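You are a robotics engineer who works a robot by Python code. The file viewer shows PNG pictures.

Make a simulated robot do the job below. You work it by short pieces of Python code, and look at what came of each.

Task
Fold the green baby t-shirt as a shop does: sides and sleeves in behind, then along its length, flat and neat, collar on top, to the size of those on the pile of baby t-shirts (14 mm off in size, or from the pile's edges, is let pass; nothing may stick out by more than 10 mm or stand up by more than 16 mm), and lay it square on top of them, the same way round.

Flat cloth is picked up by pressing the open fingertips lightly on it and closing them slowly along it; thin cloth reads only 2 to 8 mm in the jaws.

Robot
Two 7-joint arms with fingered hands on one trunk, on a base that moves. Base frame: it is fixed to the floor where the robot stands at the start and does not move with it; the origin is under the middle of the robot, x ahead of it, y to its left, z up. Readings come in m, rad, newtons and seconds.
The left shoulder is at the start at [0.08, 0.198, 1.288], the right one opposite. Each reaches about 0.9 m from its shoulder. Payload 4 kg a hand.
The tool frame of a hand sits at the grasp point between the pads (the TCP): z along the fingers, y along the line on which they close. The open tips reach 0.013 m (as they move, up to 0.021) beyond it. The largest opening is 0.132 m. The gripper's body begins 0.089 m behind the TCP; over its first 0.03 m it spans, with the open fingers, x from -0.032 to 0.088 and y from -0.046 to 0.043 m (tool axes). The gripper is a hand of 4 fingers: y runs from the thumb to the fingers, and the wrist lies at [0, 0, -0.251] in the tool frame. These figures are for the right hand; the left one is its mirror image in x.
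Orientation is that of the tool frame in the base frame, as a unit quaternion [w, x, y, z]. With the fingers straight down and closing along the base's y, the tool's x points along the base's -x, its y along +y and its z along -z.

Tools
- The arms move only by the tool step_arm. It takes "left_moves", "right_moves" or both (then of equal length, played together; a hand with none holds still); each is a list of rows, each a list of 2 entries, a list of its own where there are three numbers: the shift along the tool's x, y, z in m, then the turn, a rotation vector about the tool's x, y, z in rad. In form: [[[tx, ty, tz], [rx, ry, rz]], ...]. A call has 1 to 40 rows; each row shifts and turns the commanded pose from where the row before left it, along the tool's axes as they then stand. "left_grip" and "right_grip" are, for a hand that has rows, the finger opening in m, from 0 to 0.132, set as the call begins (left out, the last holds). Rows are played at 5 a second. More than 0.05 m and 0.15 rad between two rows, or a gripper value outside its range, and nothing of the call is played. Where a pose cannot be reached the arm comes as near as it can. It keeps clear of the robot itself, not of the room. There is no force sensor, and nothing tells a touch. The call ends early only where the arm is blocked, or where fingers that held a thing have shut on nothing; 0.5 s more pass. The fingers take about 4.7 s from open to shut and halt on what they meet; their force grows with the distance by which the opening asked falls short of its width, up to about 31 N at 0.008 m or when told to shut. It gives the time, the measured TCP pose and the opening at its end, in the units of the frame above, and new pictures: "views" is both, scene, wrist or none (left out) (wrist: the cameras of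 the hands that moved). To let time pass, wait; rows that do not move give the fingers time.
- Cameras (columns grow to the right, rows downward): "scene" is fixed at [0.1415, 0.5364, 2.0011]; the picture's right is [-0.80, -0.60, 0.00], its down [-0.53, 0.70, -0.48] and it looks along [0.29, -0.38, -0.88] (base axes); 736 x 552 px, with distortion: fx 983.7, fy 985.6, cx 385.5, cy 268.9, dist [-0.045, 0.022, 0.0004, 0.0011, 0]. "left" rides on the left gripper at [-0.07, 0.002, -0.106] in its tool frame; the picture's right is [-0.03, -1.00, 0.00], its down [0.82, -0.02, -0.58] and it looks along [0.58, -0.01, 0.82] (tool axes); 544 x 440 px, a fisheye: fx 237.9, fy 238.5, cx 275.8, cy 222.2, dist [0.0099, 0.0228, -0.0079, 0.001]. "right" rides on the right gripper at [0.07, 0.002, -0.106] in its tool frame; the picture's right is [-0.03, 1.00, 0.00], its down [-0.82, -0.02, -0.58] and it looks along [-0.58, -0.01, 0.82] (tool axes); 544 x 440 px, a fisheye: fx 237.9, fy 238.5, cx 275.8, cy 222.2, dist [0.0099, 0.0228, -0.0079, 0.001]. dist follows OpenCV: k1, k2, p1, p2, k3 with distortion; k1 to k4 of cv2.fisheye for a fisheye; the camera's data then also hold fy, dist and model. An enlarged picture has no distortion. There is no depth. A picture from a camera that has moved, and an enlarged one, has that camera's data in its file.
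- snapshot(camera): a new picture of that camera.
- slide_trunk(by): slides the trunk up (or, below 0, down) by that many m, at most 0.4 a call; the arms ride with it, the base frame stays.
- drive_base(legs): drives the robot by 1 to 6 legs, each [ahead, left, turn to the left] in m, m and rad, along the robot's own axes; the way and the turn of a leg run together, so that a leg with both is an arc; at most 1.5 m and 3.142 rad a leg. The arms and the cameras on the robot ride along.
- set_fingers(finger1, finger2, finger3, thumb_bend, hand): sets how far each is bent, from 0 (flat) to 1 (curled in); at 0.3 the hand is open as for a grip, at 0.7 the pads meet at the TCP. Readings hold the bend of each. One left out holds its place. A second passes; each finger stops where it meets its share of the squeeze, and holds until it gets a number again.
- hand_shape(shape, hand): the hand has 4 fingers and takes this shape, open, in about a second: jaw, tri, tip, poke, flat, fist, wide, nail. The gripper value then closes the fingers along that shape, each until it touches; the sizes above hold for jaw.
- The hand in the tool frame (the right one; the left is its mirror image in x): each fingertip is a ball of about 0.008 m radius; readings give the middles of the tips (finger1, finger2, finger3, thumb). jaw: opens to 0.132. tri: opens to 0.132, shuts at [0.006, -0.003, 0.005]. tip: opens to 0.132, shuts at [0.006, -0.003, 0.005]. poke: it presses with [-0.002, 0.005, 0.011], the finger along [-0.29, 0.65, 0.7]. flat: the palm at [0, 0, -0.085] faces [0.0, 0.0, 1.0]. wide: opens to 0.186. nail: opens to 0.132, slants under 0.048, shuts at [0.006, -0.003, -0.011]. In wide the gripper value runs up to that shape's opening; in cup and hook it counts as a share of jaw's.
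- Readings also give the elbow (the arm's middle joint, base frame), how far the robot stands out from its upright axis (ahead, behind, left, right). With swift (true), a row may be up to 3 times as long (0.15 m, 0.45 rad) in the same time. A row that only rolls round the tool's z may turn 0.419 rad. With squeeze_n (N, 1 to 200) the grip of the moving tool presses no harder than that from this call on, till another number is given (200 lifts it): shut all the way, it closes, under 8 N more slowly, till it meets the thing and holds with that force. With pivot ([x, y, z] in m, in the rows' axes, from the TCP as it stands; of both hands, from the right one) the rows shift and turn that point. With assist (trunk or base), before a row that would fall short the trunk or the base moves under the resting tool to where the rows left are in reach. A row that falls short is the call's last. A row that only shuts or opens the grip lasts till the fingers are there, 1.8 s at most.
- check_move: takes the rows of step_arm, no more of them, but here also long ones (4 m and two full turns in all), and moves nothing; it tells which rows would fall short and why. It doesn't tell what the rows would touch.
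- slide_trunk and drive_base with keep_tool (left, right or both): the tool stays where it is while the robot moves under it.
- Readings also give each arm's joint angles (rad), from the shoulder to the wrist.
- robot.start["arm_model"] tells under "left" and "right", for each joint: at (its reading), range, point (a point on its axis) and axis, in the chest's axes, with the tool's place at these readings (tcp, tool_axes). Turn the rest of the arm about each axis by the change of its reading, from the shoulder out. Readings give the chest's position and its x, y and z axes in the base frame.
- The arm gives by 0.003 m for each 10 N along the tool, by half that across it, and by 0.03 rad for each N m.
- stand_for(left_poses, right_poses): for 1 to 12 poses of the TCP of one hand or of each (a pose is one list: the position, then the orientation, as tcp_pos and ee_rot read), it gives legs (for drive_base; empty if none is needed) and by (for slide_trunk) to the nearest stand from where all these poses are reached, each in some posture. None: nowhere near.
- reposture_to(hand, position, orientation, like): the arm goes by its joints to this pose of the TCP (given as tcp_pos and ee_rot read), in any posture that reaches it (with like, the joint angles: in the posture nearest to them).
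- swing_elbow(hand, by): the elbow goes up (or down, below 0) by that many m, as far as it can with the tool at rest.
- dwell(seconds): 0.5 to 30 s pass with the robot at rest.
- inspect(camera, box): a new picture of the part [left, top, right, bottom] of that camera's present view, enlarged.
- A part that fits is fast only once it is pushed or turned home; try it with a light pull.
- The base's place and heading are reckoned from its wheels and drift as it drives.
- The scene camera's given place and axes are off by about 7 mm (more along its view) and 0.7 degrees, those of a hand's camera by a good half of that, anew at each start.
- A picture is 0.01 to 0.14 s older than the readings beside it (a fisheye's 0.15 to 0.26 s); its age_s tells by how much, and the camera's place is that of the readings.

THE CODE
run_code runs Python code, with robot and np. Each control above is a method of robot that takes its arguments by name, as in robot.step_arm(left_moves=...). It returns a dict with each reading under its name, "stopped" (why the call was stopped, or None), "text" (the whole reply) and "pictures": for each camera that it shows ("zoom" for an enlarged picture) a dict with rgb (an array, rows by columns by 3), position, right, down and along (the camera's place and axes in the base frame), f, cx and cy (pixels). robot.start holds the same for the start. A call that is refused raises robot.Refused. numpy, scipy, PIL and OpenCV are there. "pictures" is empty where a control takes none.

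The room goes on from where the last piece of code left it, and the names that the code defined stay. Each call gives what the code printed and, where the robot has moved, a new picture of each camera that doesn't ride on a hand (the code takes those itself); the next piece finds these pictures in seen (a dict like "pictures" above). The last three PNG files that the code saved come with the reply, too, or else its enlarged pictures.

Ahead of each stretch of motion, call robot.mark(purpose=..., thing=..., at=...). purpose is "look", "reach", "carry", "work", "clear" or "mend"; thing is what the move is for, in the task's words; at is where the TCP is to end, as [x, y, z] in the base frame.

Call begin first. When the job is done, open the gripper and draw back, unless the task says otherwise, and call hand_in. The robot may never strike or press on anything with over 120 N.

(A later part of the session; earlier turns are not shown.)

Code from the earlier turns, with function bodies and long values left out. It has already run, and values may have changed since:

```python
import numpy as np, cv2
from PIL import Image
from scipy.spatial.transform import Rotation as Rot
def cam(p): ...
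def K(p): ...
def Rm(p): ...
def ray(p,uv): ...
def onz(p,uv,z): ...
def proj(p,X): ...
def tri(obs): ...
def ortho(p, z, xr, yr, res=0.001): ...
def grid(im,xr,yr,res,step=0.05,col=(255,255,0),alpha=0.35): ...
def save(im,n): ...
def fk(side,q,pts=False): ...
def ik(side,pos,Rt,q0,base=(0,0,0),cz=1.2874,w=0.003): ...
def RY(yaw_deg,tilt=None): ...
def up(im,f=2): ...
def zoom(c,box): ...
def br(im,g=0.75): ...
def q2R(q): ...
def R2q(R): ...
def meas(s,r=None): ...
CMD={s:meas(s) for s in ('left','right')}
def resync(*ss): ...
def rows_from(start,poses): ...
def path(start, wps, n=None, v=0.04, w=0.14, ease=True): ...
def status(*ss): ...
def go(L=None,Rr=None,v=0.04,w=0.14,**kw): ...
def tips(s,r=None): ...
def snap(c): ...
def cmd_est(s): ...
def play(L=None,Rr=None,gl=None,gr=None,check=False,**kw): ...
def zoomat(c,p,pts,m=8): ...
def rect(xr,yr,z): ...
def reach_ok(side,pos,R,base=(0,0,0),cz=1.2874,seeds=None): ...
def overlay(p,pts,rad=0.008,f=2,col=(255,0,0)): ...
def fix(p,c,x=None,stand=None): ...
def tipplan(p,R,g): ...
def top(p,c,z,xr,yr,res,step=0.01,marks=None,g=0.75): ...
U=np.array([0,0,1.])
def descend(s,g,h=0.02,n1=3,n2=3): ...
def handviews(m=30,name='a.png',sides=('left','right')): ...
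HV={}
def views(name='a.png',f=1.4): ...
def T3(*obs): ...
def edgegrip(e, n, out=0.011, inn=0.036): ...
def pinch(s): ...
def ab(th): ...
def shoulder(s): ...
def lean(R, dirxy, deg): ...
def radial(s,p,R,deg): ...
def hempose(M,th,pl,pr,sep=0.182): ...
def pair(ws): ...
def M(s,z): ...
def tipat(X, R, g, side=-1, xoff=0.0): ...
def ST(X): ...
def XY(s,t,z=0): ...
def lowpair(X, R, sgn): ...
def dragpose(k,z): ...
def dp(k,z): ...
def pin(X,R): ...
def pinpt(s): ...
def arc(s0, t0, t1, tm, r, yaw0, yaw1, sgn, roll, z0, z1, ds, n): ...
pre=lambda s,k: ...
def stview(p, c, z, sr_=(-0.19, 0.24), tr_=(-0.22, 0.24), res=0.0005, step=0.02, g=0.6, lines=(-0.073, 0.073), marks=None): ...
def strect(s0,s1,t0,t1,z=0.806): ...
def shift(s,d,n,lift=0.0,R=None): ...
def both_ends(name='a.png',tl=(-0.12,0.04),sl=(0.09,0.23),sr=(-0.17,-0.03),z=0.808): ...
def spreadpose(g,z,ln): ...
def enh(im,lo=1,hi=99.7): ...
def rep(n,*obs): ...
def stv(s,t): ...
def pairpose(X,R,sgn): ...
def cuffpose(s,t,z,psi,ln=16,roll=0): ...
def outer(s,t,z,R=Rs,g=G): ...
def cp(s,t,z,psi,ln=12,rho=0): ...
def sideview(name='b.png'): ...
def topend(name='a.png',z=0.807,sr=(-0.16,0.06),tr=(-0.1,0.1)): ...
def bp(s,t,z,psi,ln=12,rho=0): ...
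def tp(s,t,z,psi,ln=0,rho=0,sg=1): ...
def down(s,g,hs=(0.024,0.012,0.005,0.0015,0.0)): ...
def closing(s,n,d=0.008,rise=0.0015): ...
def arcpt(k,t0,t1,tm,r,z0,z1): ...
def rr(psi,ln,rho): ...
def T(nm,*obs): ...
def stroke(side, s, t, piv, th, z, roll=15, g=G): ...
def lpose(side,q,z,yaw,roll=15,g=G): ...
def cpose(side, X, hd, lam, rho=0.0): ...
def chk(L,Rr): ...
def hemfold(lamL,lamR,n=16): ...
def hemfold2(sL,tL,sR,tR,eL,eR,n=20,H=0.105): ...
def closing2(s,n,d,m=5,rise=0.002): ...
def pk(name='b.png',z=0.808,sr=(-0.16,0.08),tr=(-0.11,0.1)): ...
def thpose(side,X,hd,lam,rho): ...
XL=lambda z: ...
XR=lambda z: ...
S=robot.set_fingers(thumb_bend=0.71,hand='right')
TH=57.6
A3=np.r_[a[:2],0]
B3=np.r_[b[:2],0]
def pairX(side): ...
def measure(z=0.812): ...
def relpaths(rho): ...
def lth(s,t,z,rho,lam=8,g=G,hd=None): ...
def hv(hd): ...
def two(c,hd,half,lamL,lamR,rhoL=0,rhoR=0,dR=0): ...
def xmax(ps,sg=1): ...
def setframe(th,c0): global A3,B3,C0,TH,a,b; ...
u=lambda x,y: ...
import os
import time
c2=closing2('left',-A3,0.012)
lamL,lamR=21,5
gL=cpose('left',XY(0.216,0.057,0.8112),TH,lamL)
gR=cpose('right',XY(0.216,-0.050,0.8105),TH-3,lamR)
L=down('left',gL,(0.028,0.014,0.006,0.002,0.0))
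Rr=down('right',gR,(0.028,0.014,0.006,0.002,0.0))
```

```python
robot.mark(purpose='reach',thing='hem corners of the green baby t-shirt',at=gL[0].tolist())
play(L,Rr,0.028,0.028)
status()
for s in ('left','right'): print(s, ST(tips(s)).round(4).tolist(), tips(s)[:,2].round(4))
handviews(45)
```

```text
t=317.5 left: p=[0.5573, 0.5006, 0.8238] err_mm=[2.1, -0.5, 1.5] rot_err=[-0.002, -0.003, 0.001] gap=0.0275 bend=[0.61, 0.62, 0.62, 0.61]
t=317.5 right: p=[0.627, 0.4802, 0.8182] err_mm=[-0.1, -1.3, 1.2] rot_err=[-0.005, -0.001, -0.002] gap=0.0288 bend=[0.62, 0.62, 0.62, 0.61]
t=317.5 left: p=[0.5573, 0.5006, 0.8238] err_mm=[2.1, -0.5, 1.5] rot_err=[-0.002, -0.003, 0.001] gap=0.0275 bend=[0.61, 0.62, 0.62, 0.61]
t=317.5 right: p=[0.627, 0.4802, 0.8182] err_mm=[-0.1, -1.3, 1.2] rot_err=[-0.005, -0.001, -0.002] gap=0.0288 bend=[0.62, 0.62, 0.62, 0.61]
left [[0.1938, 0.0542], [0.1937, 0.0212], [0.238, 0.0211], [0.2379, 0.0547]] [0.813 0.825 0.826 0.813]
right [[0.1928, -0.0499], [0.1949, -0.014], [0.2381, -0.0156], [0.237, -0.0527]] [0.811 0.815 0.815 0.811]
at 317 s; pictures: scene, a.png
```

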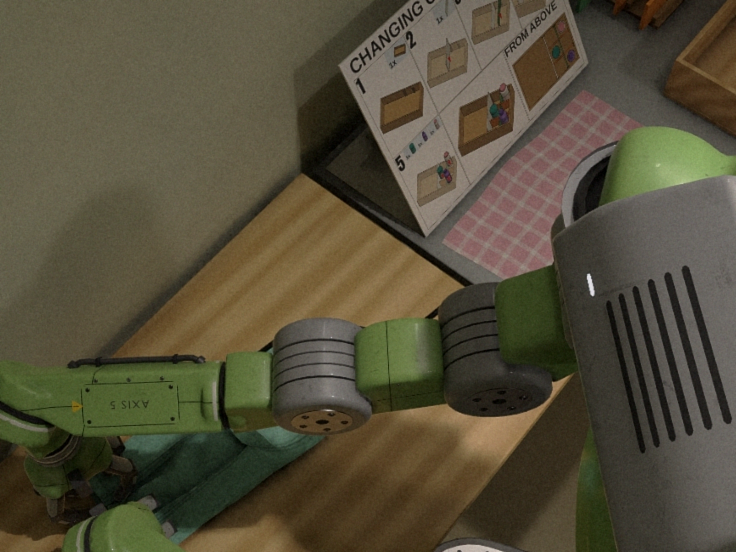

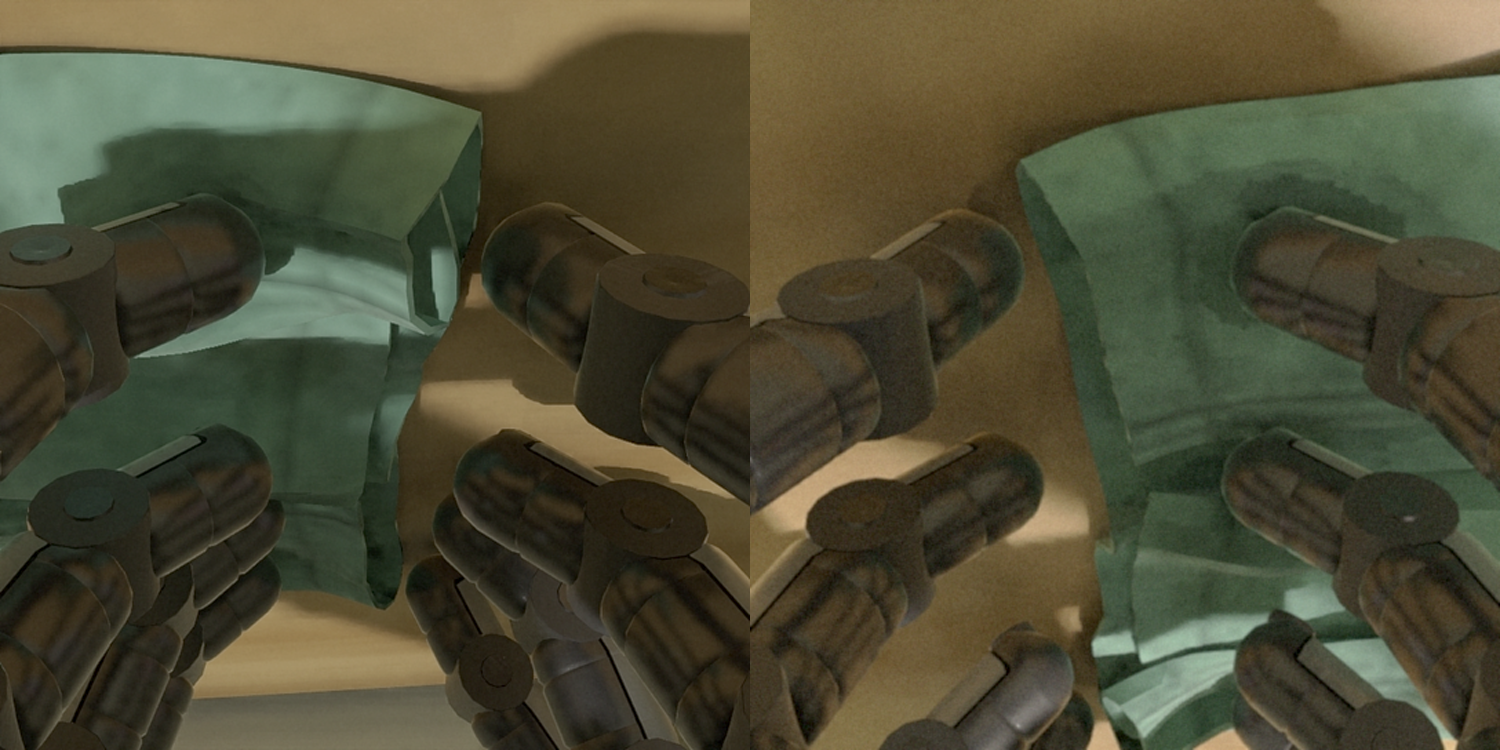

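```python
robot.mark(purpose='reach',thing='hem corners of the green baby t-shirt',at=(CMD['left'][0]-0.012*A3).tolist())
pL,RL=CMD['left']; pR,RR=CMD['right']
play([(pL-0.0025*U,RL)],[(pR-0.0008*U,RR)],0.028,0.028)
for s in ('left','right'): print(s, ST(tips(s)).round(4).tolist(), tips(s)[:,2].round(4))
play(closing2('left',-A3,0.011),closing2('right',-A3,0.011),0.0,0.0)
status()
for s in ('left','right'): print(s, pinch(s), ST(tips(s)).round(4).tolist(), tips(s)[:,2].round(4))
handviews(45)
```

```text
t=318.2 left: p=[0.5575, 0.5, 0.8231] err_mm=[2.3, -1.1, 3.3] rot_err=[-0.004, -0.003, 0.001] gap=0.0279 bend=[0.62, 0.62, 0.62, 0.61]
t=318.2 right: p=[0.6271, 0.4805, 0.8184] err_mm=[0.0, -1.0, 2.2] rot_err=[-0.005, -0.003, -0.002] gap=0.0286 bend=[0.62, 0.62, 0.62, 0.61]
left [[0.1933, 0.0538], [0.1932, 0.0208], [0.2375, 0.0208], [0.2374, 0.0543]] [0.812 0.825 0.826 0.812]
right [[0.1931, -0.0499], [0.1953, -0.014], [0.2384, -0.0156], [0.2373, -0.0527]] [0.812 0.815 0.815 0.811]
t=320.1 left: p=[0.5543, 0.4904, 0.823] err_mm=[2.2, -0.2, 1.2] rot_err=[-0.001, -0.001, -0.0] gap=0.0 bend=[0.69, 0.71, 0.71, 0.7]
t=320.1 right: p=[0.6246, 0.4706, 0.8196] err_mm=[0.6, -0.3, 1.4] rot_err=[-0.005, -0.003, -0.002] gap=0.0 bend=[0.69, 0.71, 0.71, 0.7]
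t=320.1 left: p=[0.5543, 0.4904, 0.823] err_mm=[2.2, -0.2, 1.2] rot_err=[-0.001, -0.001, -0.0] gap=0.0 bend=[0.69, 0.71, 0.71, 0.7]
t=320.1 right: p=[0.6246, 0.4706, 0.8196] err_mm=[0.6, -0.3, 1.4] rot_err=[-0.005, -0.003, -0.002] gap=0.0 bend=[0.69, 0.71, 0.71, 0.7]
left [0.015 0.009] [[0.1947, 0.0552], [0.202, 0.0214], [0.2108, 0.0212], [0.2102, 0.0547]] [0.813 0.823 0.823 0.81 ]
right [0.016 0.011] [[0.1951, -0.0497], [0.2014, -0.0146], [0.2121, -0.015], [0.2107, -0.0521]] [0.812 0.815 0.814 0.812]
at 322 s; pictures: scene, a.png
```

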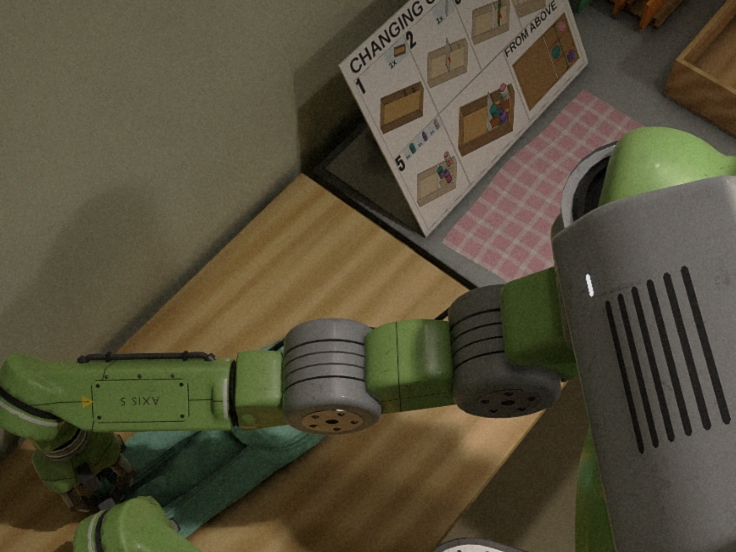

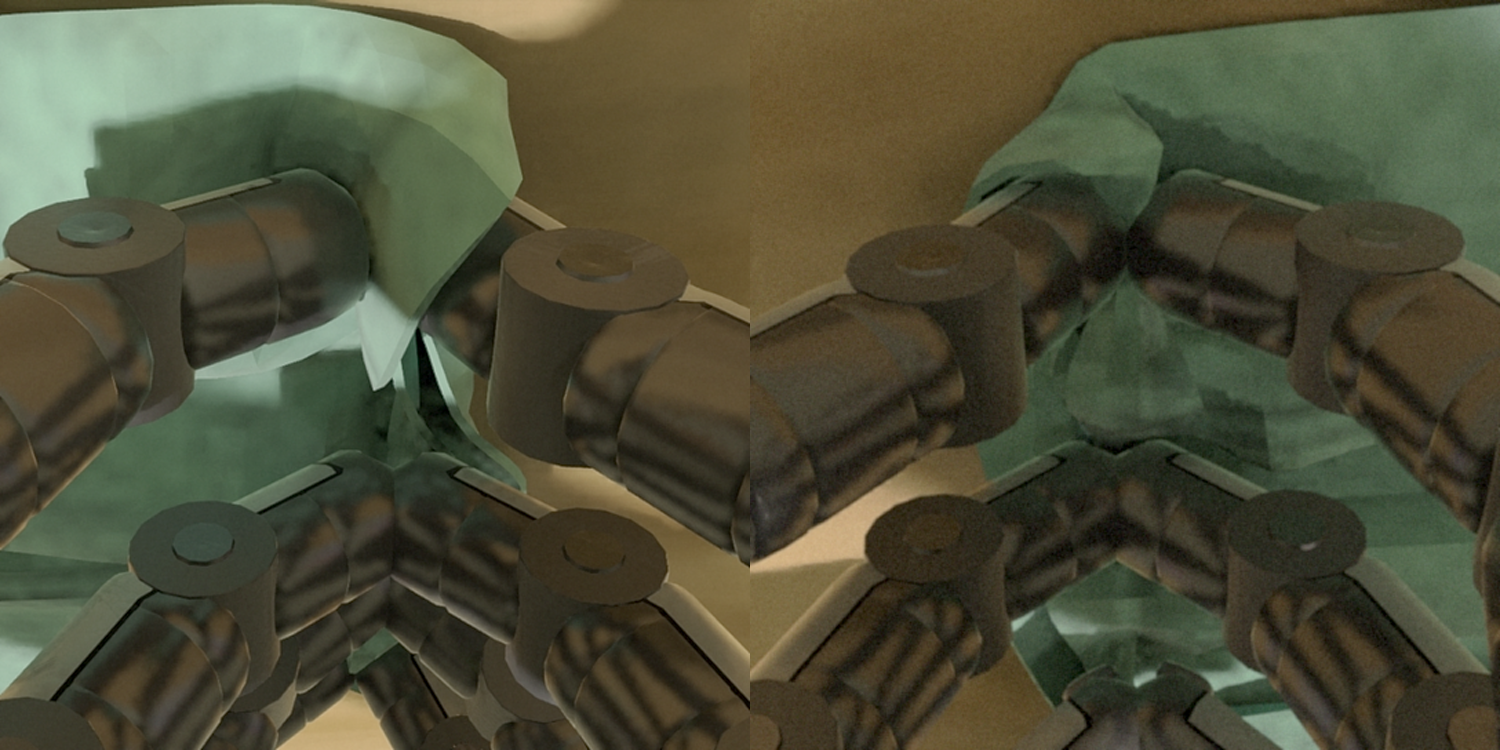

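```python
print(pairX('left'),ST(pairX('left')),ST(pairX('right')))
def arc3(s0,tL0,tR0,s1,tL1,tR1,z0,z1,H,n,rho1=10,lam1=(17,11)):
    wt=np.ones(n); wt[0]=0.4; wt[1]=0.75; wt[-1]=0.4; wt[-2]=0.7
    ks=np.cumsum(wt)/wt.sum(); pl=[];pr=[]
    for k in ks:
        ph=np.pi*k; u=(1-np.cos(ph))/2; u=0.75*u+0.25*k
        z=z0+(z1-z0)*u+H*np.sin(ph)
        s=s0+(s1-s0)*u
        pl.append(cpose('left',XY(s,tL0+(tL1-tL0)*u,z),TH,21+(lam1[0]-21)*u,rho1*u))
        pr.append(cpose('right',XY(s,tR0+(tR1-tR0)*u,z),TH-3*(1-u),5+(lam1[1]-5)*u,rho1*u))
    return pl,pr
sl,tl=ST(pairX('left')); sr,tr=ST(pairX('right'))
AL,AR=arc3((sl+sr)/2,tl,tr,-0.07,tl-0.007,tr-0.007,0.8125,0.826,0.10,20)
print(chk(AL,AR), xmax(AR))
robot.mark(purpose='work',thing='fold the green baby t-shirt along its length',at=AL[-1][0].tolist())
play(AL[:4],AR[:4],0.0,0.0)
print(pinch('left'),pinch('right'))
handviews(60)
```

```text
[0.538 0.495 0.811] [0.205 0.057] [ 0.205 -0.05 ]
left hand would fall short: row 19 (row 19: the arm would meet the other arm; short by 0.005 m and 0.0 rad; the last pose is in reach with the trunk moved by 0.1 m; with assist the robot looks for a place from which the rows are in reach)
left fingertips at the last pose, as now bent (base frame): [[0.467, 0.218, 0.825], [0.502, 0.213, 0.835], [0.504, 0.222, 0.836], [0.472, 0.233, 0.826]]
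right fingertips at the last pose, as now bent (base frame): [[0.569, 0.19, 0.823], [0.536, 0.203, 0.831], [0.538, 0.211, 0.832], [0.574, 0.204, 0.826]] 0.7270857132287427
t=327.0 left: p=[0.5472, 0.4645, 0.8755] err_mm=[1.7, -0.1, -0.9] rot_err=[-0.005, -0.001, -0.0] gap=0.0 bend=[0.69, 0.71, 0.71, 0.7]
t=327.0 right: p=[0.6172, 0.4434, 0.8723] err_mm=[-0.1, -1.5, 0.2] rot_err=[0.002, 0.0, 0.002] gap=0.0 bend=[0.69, 0.71, 0.71, 0.7]
[0.015 0.009] [0.016 0.009]
at 329 s; pictures: scene, a.png
```

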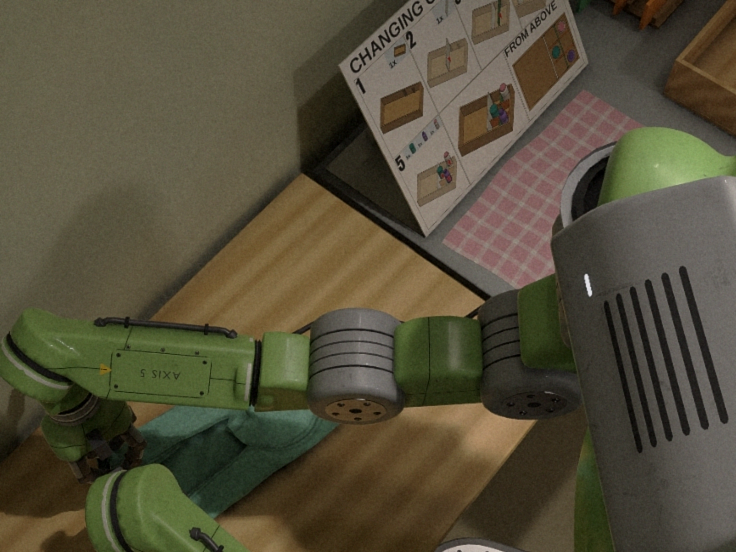

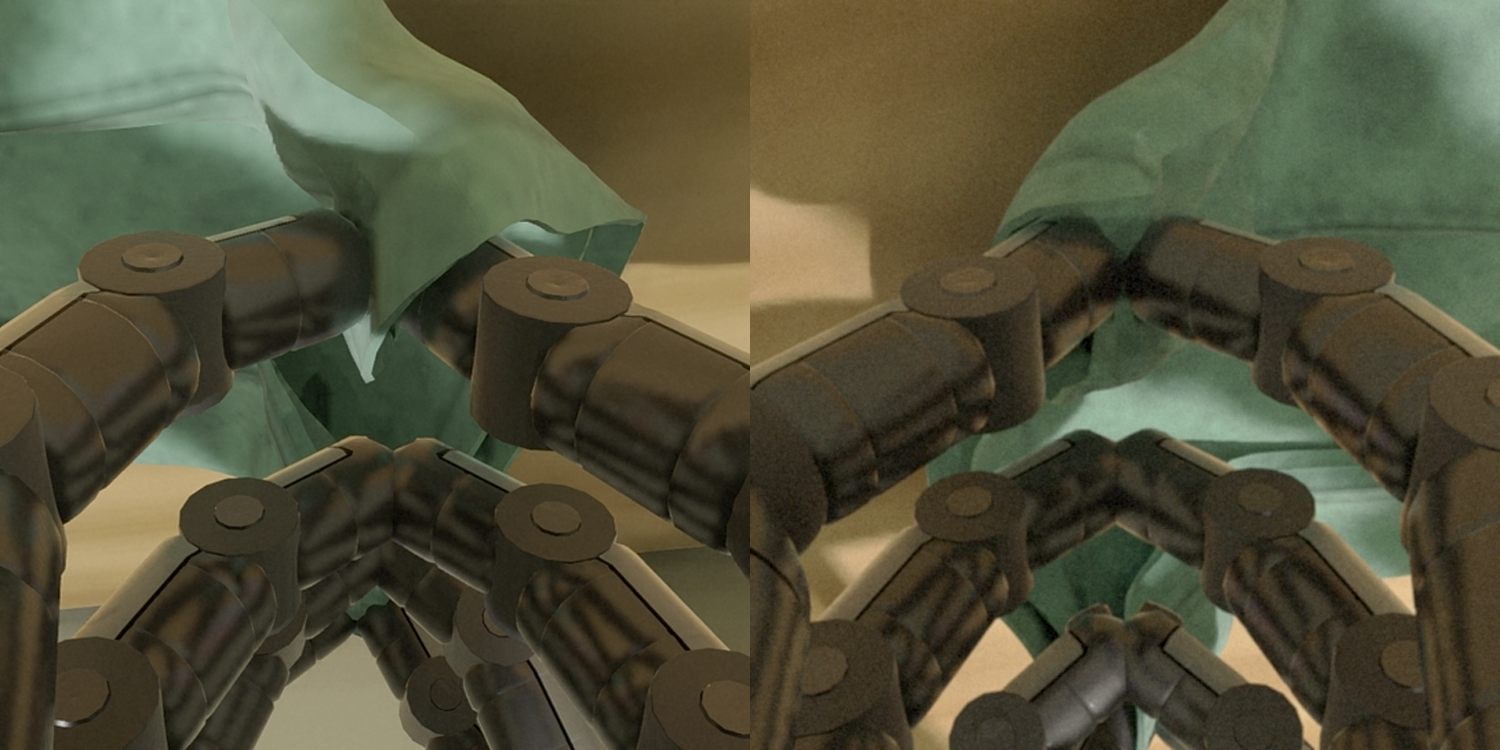

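```python
for lam1,rho1 in (((19,13),10),((20,14),10),((20,14),6),((21,15),6)):
    AL,AR=arc3((sl+sr)/2,tl,tr,-0.07,tl-0.007,tr-0.007,0.8125,0.826,0.10,20,rho1,lam1)
    r=chk(AL[4:],AR[4:]); print(lam1,rho1,r[:120], xmax(AR))
    if r.startswith('every'): break
assert r.startswith('every')
play(AL[4:12],AR[4:12],0.0,0.0)
print(pinch('left'),pinch('right'),ST(pairX('left')),pairX('left')[2])
def pk2(name,z,sr,tr,res=0.0005,sides=('left','right')):
    ims=[]
    for c in sides:
        p=snap(c); 
        q=zoomat(c,fix(p,c),strect(sr[0],sr[1],tr[0],tr[1],z))
        ims.append(stview(q,c,z,sr,tr,res=res,step=0.01,lines=()))
        HV[c]=q
    im=np.hstack(ims)
    if im.shape[1]>1600: im=cv2.resize(im,None,fx=1600/im.shape[1],fy=1600/im.shape[1],interpolation=cv2.INTER_AREA)
    save(im,name)
pk2('b.png',0.807,(-0.15,0.05),(-0.11,0.11),res=0.00028)
views('a.png')
```

```text
(19, 13) 10 left hand would fall short: row 15 (row 15: the arm would meet the other arm; short by 0.003 m and 0.0 rad; the last pos 0.7271115726933256
(20, 14) 10 left hand would fall short: row 16 (row 16: the arm would meet the other arm; short by 0.003 m and 0.0 rad; the last pos 0.7271245009343806
(20, 14) 6 every row is in reach 0.7271422850231373
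t=335.5 left: p=[0.5082, 0.3142, 0.9256] err_mm=[1.4, -1.0, -0.7] rot_err=[-0.007, 0.002, -0.004] gap=0.0 bend=[0.7, 0.71, 0.71, 0.7]
t=335.5 right: p=[0.579, 0.293, 0.9233] err_mm=[-0.1, -1.9, -0.3] rot_err=[0.002, -0.002, -0.0] gap=0.0 bend=[0.69, 0.71, 0.71, 0.7]
[0.015 0.009] [0.015 0.009] [0.025 0.052] 0.9153392941144717
at 338 s; pictures: scene, b.png, a.png
```

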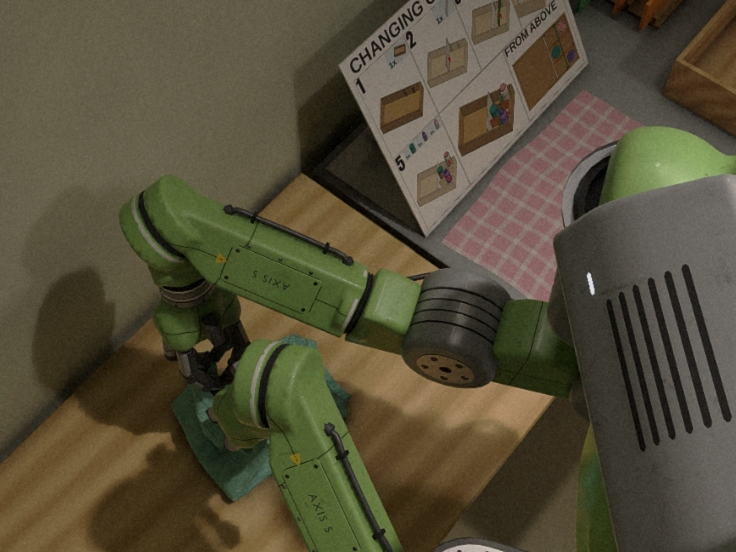

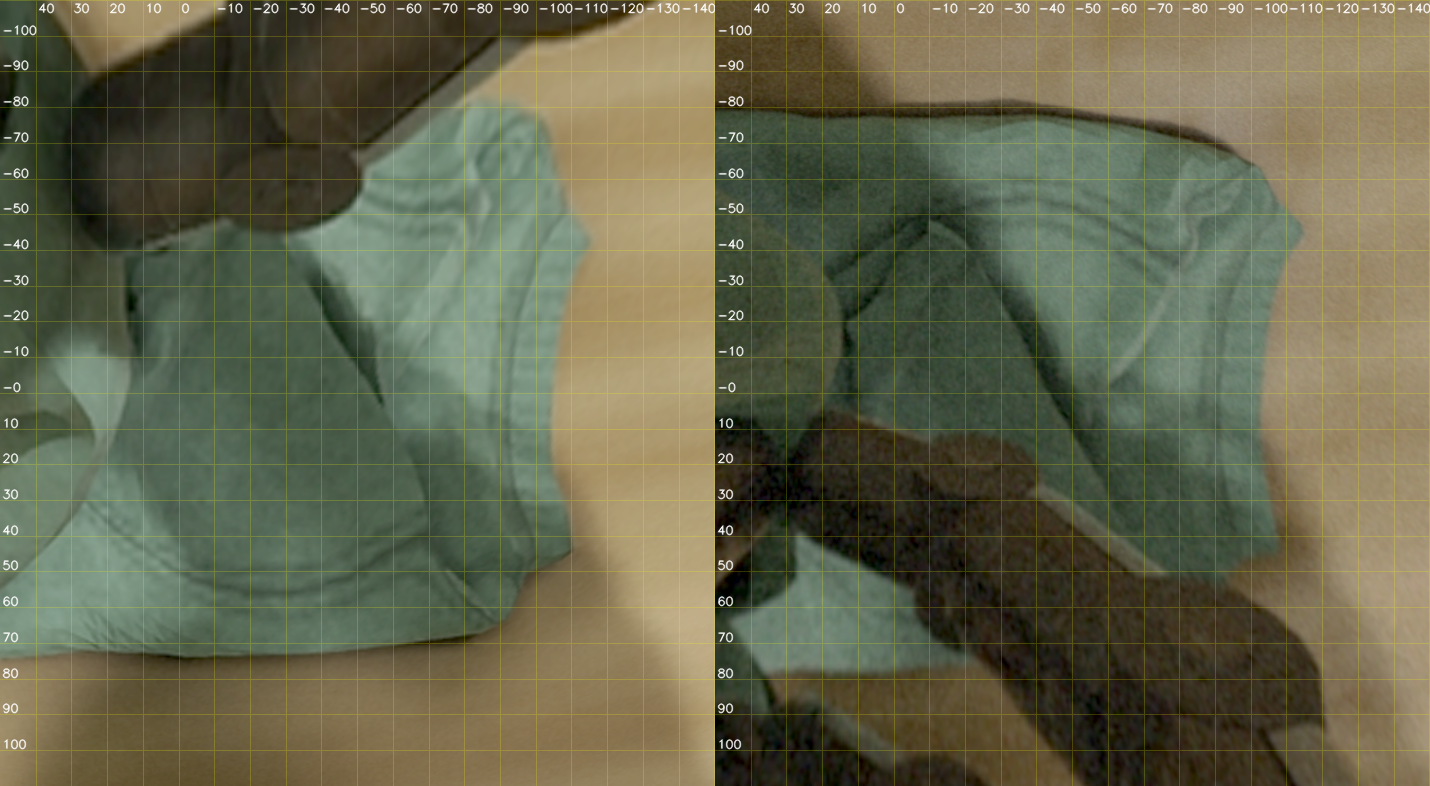

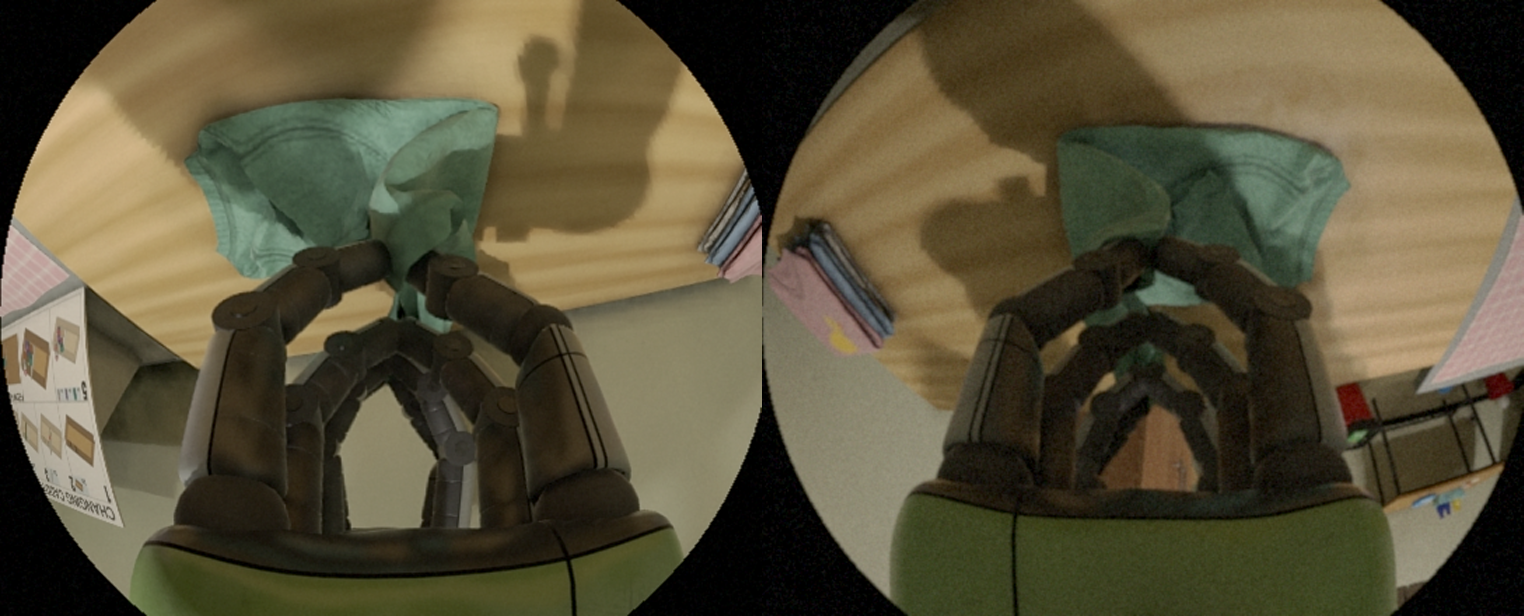

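```python
AL,AR=arc3((sl+sr)/2,tl,tr,-0.070,tl-0.005,tr-0.005,0.8125,0.824,0.10,20,6,(20,14))
r=chk(AL[12:],AR[12:]); print(r[:150]); assert r.startswith('every')
play(AL[12:],AR[12:],0.0,0.0)
for s in ('left','right'): print(s, pinch(s), ST(tips(s)).round(4).tolist(), tips(s)[:,2].round(4))
pk2('b.png',0.812,(-0.14,0.10),(-0.11,0.11),res=0.0003)
handviews(70)
```

```text
every row is in reach
t=344.9 left: p=[0.4824, 0.2238, 0.8348] err_mm=[1.4, 0.1, 0.0] rot_err=[-0.001, -0.0, -0.003] gap=0.0 bend=[0.7, 0.71, 0.71, 0.7]
t=344.9 right: p=[0.5535, 0.2018, 0.8333] err_mm=[-0.2, -1.2, 0.1] rot_err=[-0.003, -0.003, 0.003] gap=0.0 bend=[0.69, 0.71, 0.71, 0.7]
left [0.015 0.009] [[-0.08, 0.0515], [-0.0741, 0.017], [-0.0653, 0.0168], [-0.0646, 0.0505]] [0.824 0.834 0.835 0.823]
right [0.015 0.009] [[-0.0802, -0.0546], [-0.0765, -0.0196], [-0.0679, -0.0197], [-0.0652, -0.0561]] [0.824 0.832 0.832 0.824]
at 349 s; pictures: scene, b.png, a.png
```

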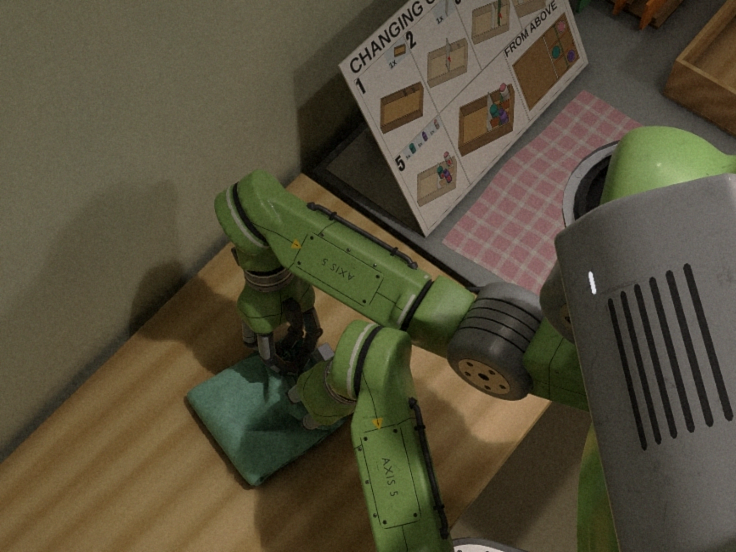

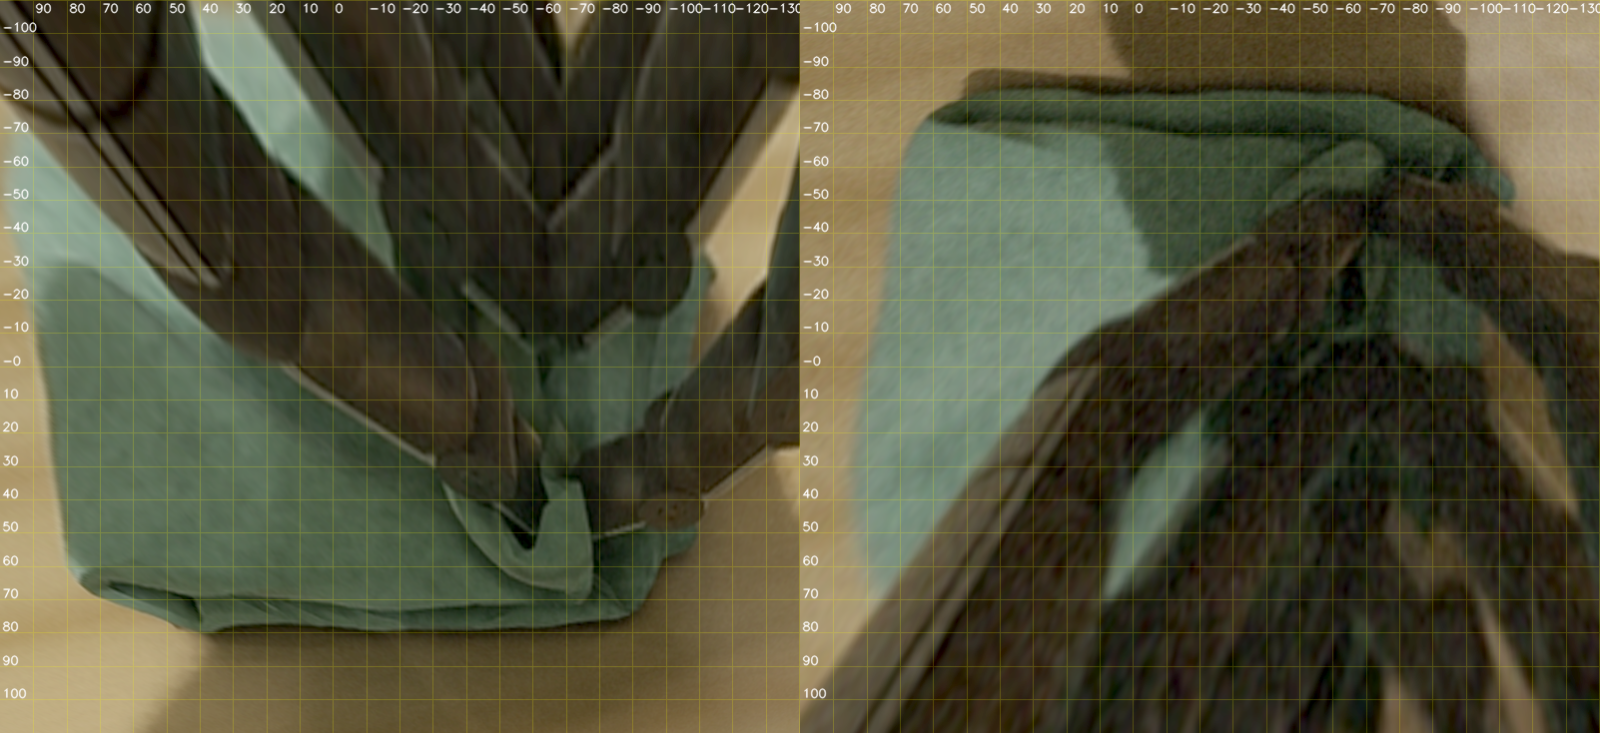

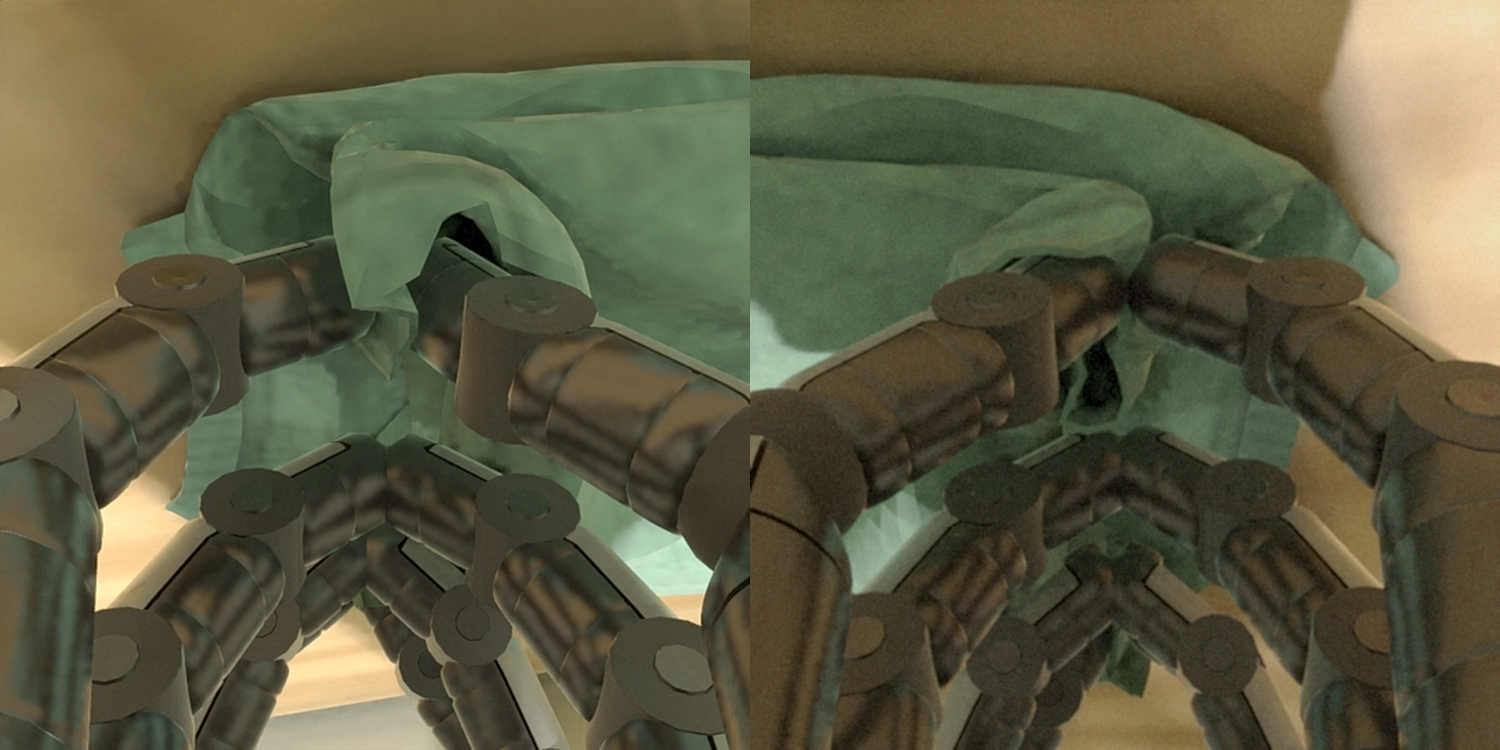

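```python
def sc2(name,z,sr,tr,res=0.00025):
    p=snap('scene'); q=zoomat('scene',fix(p,'scene'),strect(sr[0],sr[1],tr[0],tr[1],z))
    save(stview(q,'scene',z,sr,tr,res=res,step=0.01,lines=()),name); HV['scene']=q
sc2('b.png',0.815,(-0.14,0.11),(-0.11,0.11))
views('a.png')
```

```text
at 352 s; pictures: b.png, a.png
```

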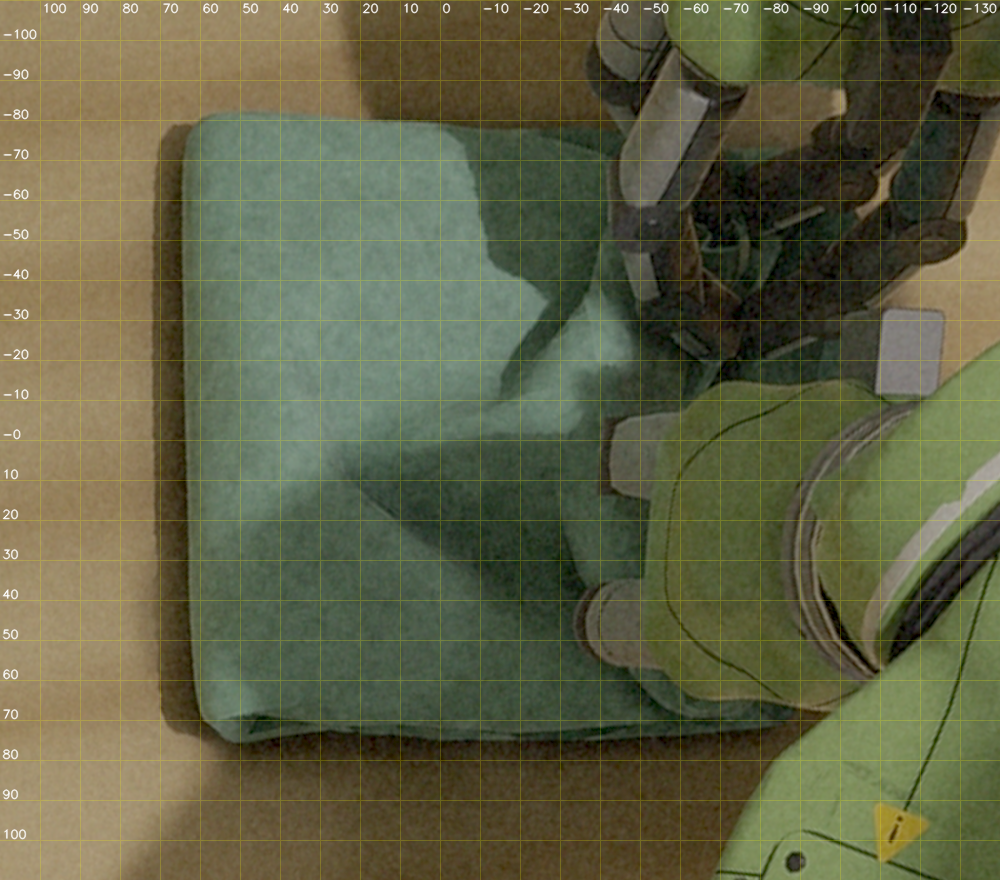

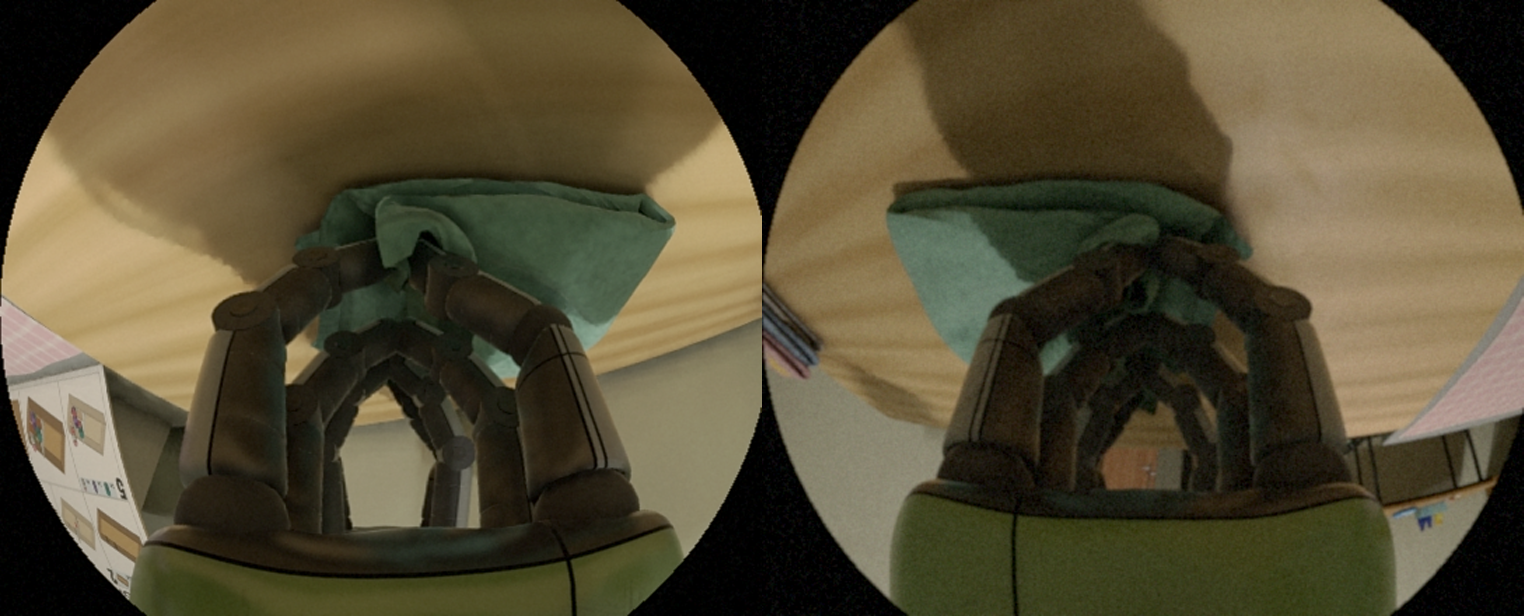

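```python
def about(side,P,axis,deg,shift=np.zeros(3),base=None):
    p,R=CMD[side] if base is None else base
    Q=Rot.from_rotvec(np.radians(deg)*np.asarray(axis,float)).as_matrix()
    return (P+Q@(p-P)+shift,Q@R)
thL=tips('left')[3]; thR=tips('right')[3]
print(thL,thR, S['left_finger_bend'] if 'left_finger_bend' in S else [k for k in S.keys()])
# test sign: positive about B3?
pt=about('left',thL,B3,-2); print(pt[1][:,2]@A3, CMD['left'][1][:,2]@A3)
```

```text
[0.47  0.234 0.823] [0.572 0.204 0.824] ['stopped', 'text', 'time', 'left_tcp_pos', 'left_ee_rot', 'left_finger_gap', 'left_shape', 'left_bend', 'left_fingertips', 'left_joint angles', 'left_elbow', 'right_tcp_pos', 'right_ee_rot', 'right_finger_gap', 'right_shape', 'right_bend', 'right_fingertips', 'right_joint angles', 'right_elbow', "left joints allow a turn about the tool's z of", "right joints allow a turn about the tool's z of", 'trunk travel left (down, up)', 'robot x, y, heading', 'stands out', 'chest position', 'chest axes', 'pictures']
0.13077993598406573 0.09822462559470486
at 352 s; pictures: none, as the robot has not moved
```

```python
robot.mark(purpose='reach',thing='shoulders of the green baby t-shirt',at=(CMD['left'][0]-0.009*U).tolist())
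L=[about('left',thL,B3,1*k,-U*d) for k,d in ((0.5,0.005),(0.9,0.008),(1,0.009))]
Rr=[about('right',thR,B3,1*k,-U*d) for k,d in ((0.5,0.0055),(0.9,0.009),(1,0.010))]
play(L,Rr)
for s in ('left','right'): print(s, pinch(s), ST(tips(s)).round(4).tolist(), tips(s)[:,2].round(4), S[s+'_bend'])
handviews(70)
```

```text
t=352.7 left: p=[0.4815, 0.2238, 0.8267] err_mm=[0.4, -0.1, 0.8] rot_err=[0.003, -0.003, -0.003] gap=0.0 bend=[0.7, 0.71, 0.71, 0.7]
t=352.7 right: p=[0.5543, 0.2023, 0.8248] err_mm=[0.6, -0.9, 1.5] rot_err=[0.004, -0.008, 0.005] gap=0.0 bend=[0.69, 0.71, 0.71, 0.7]
left [0.015 0.009] [[-0.0804, 0.0523], [-0.0743, 0.0179], [-0.0656, 0.0176], [-0.065, 0.0514]] [0.816 0.826 0.827 0.815] [0.7, 0.71, 0.71, 0.7]
right [0.013 0.009] [[-0.0796, -0.0552], [-0.0759, -0.0202], [-0.0672, -0.0203], [-0.066, -0.0563]] [0.816 0.823 0.823 0.815] [0.69, 0.71, 0.71, 0.7]
at 353 s; pictures: scene, a.png
```

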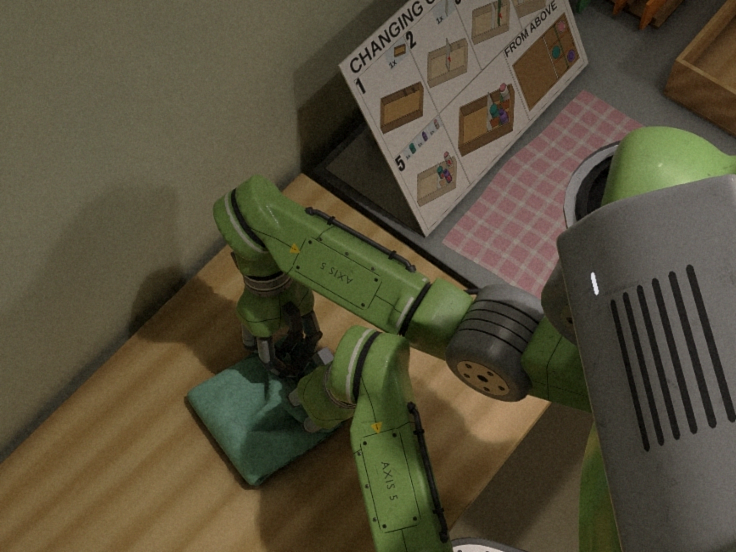

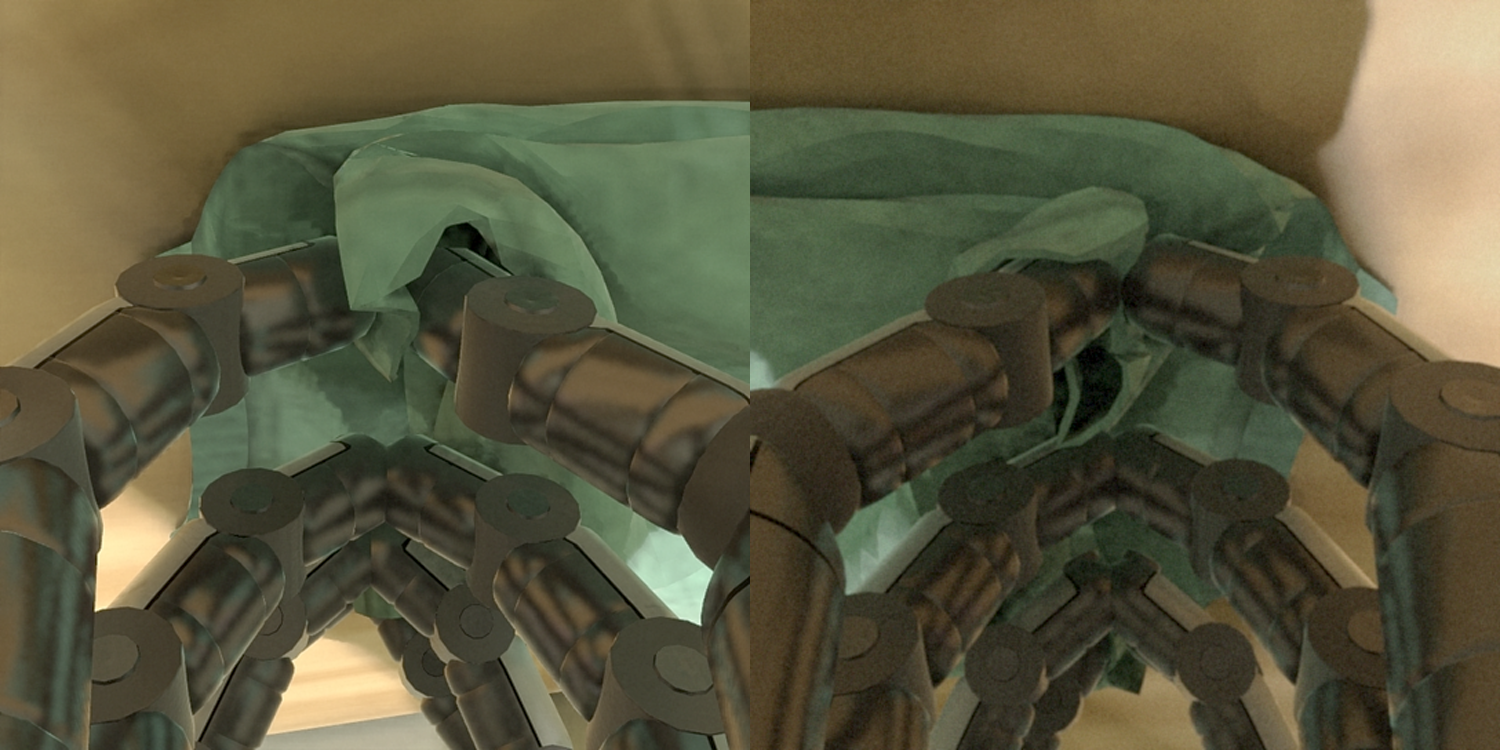

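```python
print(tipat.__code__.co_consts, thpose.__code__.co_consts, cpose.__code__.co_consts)
for s in ('left','right'): print(S[s+'_fingertips'], S[s+'_bend'])
st=robot.start
print(st['left_fingertips'],st['left_bend'],st['left_finger_gap'])
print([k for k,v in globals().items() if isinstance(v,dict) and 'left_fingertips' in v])
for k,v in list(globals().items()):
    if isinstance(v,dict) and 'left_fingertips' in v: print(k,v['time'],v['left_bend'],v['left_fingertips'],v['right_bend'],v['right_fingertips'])
```

```text
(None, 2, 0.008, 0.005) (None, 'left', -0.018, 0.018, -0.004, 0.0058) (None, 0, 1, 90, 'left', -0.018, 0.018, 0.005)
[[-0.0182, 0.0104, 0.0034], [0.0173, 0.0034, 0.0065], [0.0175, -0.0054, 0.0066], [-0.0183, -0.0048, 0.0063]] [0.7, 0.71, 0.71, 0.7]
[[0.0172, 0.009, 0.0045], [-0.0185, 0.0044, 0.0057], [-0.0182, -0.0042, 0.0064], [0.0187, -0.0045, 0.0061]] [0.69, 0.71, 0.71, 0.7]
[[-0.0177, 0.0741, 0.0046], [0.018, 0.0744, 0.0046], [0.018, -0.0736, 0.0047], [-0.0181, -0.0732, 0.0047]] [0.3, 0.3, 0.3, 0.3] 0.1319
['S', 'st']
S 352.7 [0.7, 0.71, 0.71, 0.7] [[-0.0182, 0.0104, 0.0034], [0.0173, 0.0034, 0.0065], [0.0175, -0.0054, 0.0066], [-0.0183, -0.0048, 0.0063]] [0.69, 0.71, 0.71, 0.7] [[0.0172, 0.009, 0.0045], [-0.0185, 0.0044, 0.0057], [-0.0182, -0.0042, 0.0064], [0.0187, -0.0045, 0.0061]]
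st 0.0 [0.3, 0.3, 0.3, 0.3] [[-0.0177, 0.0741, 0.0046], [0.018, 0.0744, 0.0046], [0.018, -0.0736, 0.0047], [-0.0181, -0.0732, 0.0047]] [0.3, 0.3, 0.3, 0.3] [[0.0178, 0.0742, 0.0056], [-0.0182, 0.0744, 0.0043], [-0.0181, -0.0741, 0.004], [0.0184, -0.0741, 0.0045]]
at 353 s; pictures: none, as the robot has not moved
```

```python
S=robot.set_fingers(finger1=0.52,thumb_bend=0.70,hand='left')
print(S['stopped'],S['left_bend'],S['left_fingertips'])
S=robot.set_fingers(finger1=0.48,thumb_bend=0.70,hand='right')
print(S['stopped'],S['right_bend'],S['right_fingertips'])
for s in ('left','right'): print(s, pinch(s), ST(tips(s)).round(4).tolist(), tips(s)[:,2].round(4), S[s+'_bend'])
handviews(70)
```

```text
None [0.53, 0.71, 0.71, 0.69] [[-0.0185, 0.036, 0.0045], [0.0173, 0.0034, 0.0065], [0.0175, -0.0054, 0.0066], [-0.0184, -0.0071, 0.0054]]
None [0.52, 0.71, 0.71, 0.7] [[0.0175, 0.0368, 0.006], [-0.0185, 0.0044, 0.0057], [-0.0182, -0.0042, 0.0064], [0.0193, -0.0075, 0.0046]]
left [0.044 0.009] [[-0.1058, 0.0503], [-0.0737, 0.0174], [-0.0649, 0.0172], [-0.0621, 0.0513]] [0.813 0.826 0.827 0.816] [0.52, 0.71, 0.71, 0.69]
right [0.044 0.009] [[-0.1071, -0.0551], [-0.0758, -0.02], [-0.0672, -0.0201], [-0.0631, -0.0569]] [0.811 0.823 0.823 0.816] [0.52, 0.71, 0.71, 0.7]
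at 355 s; pictures: scene, a.png
```

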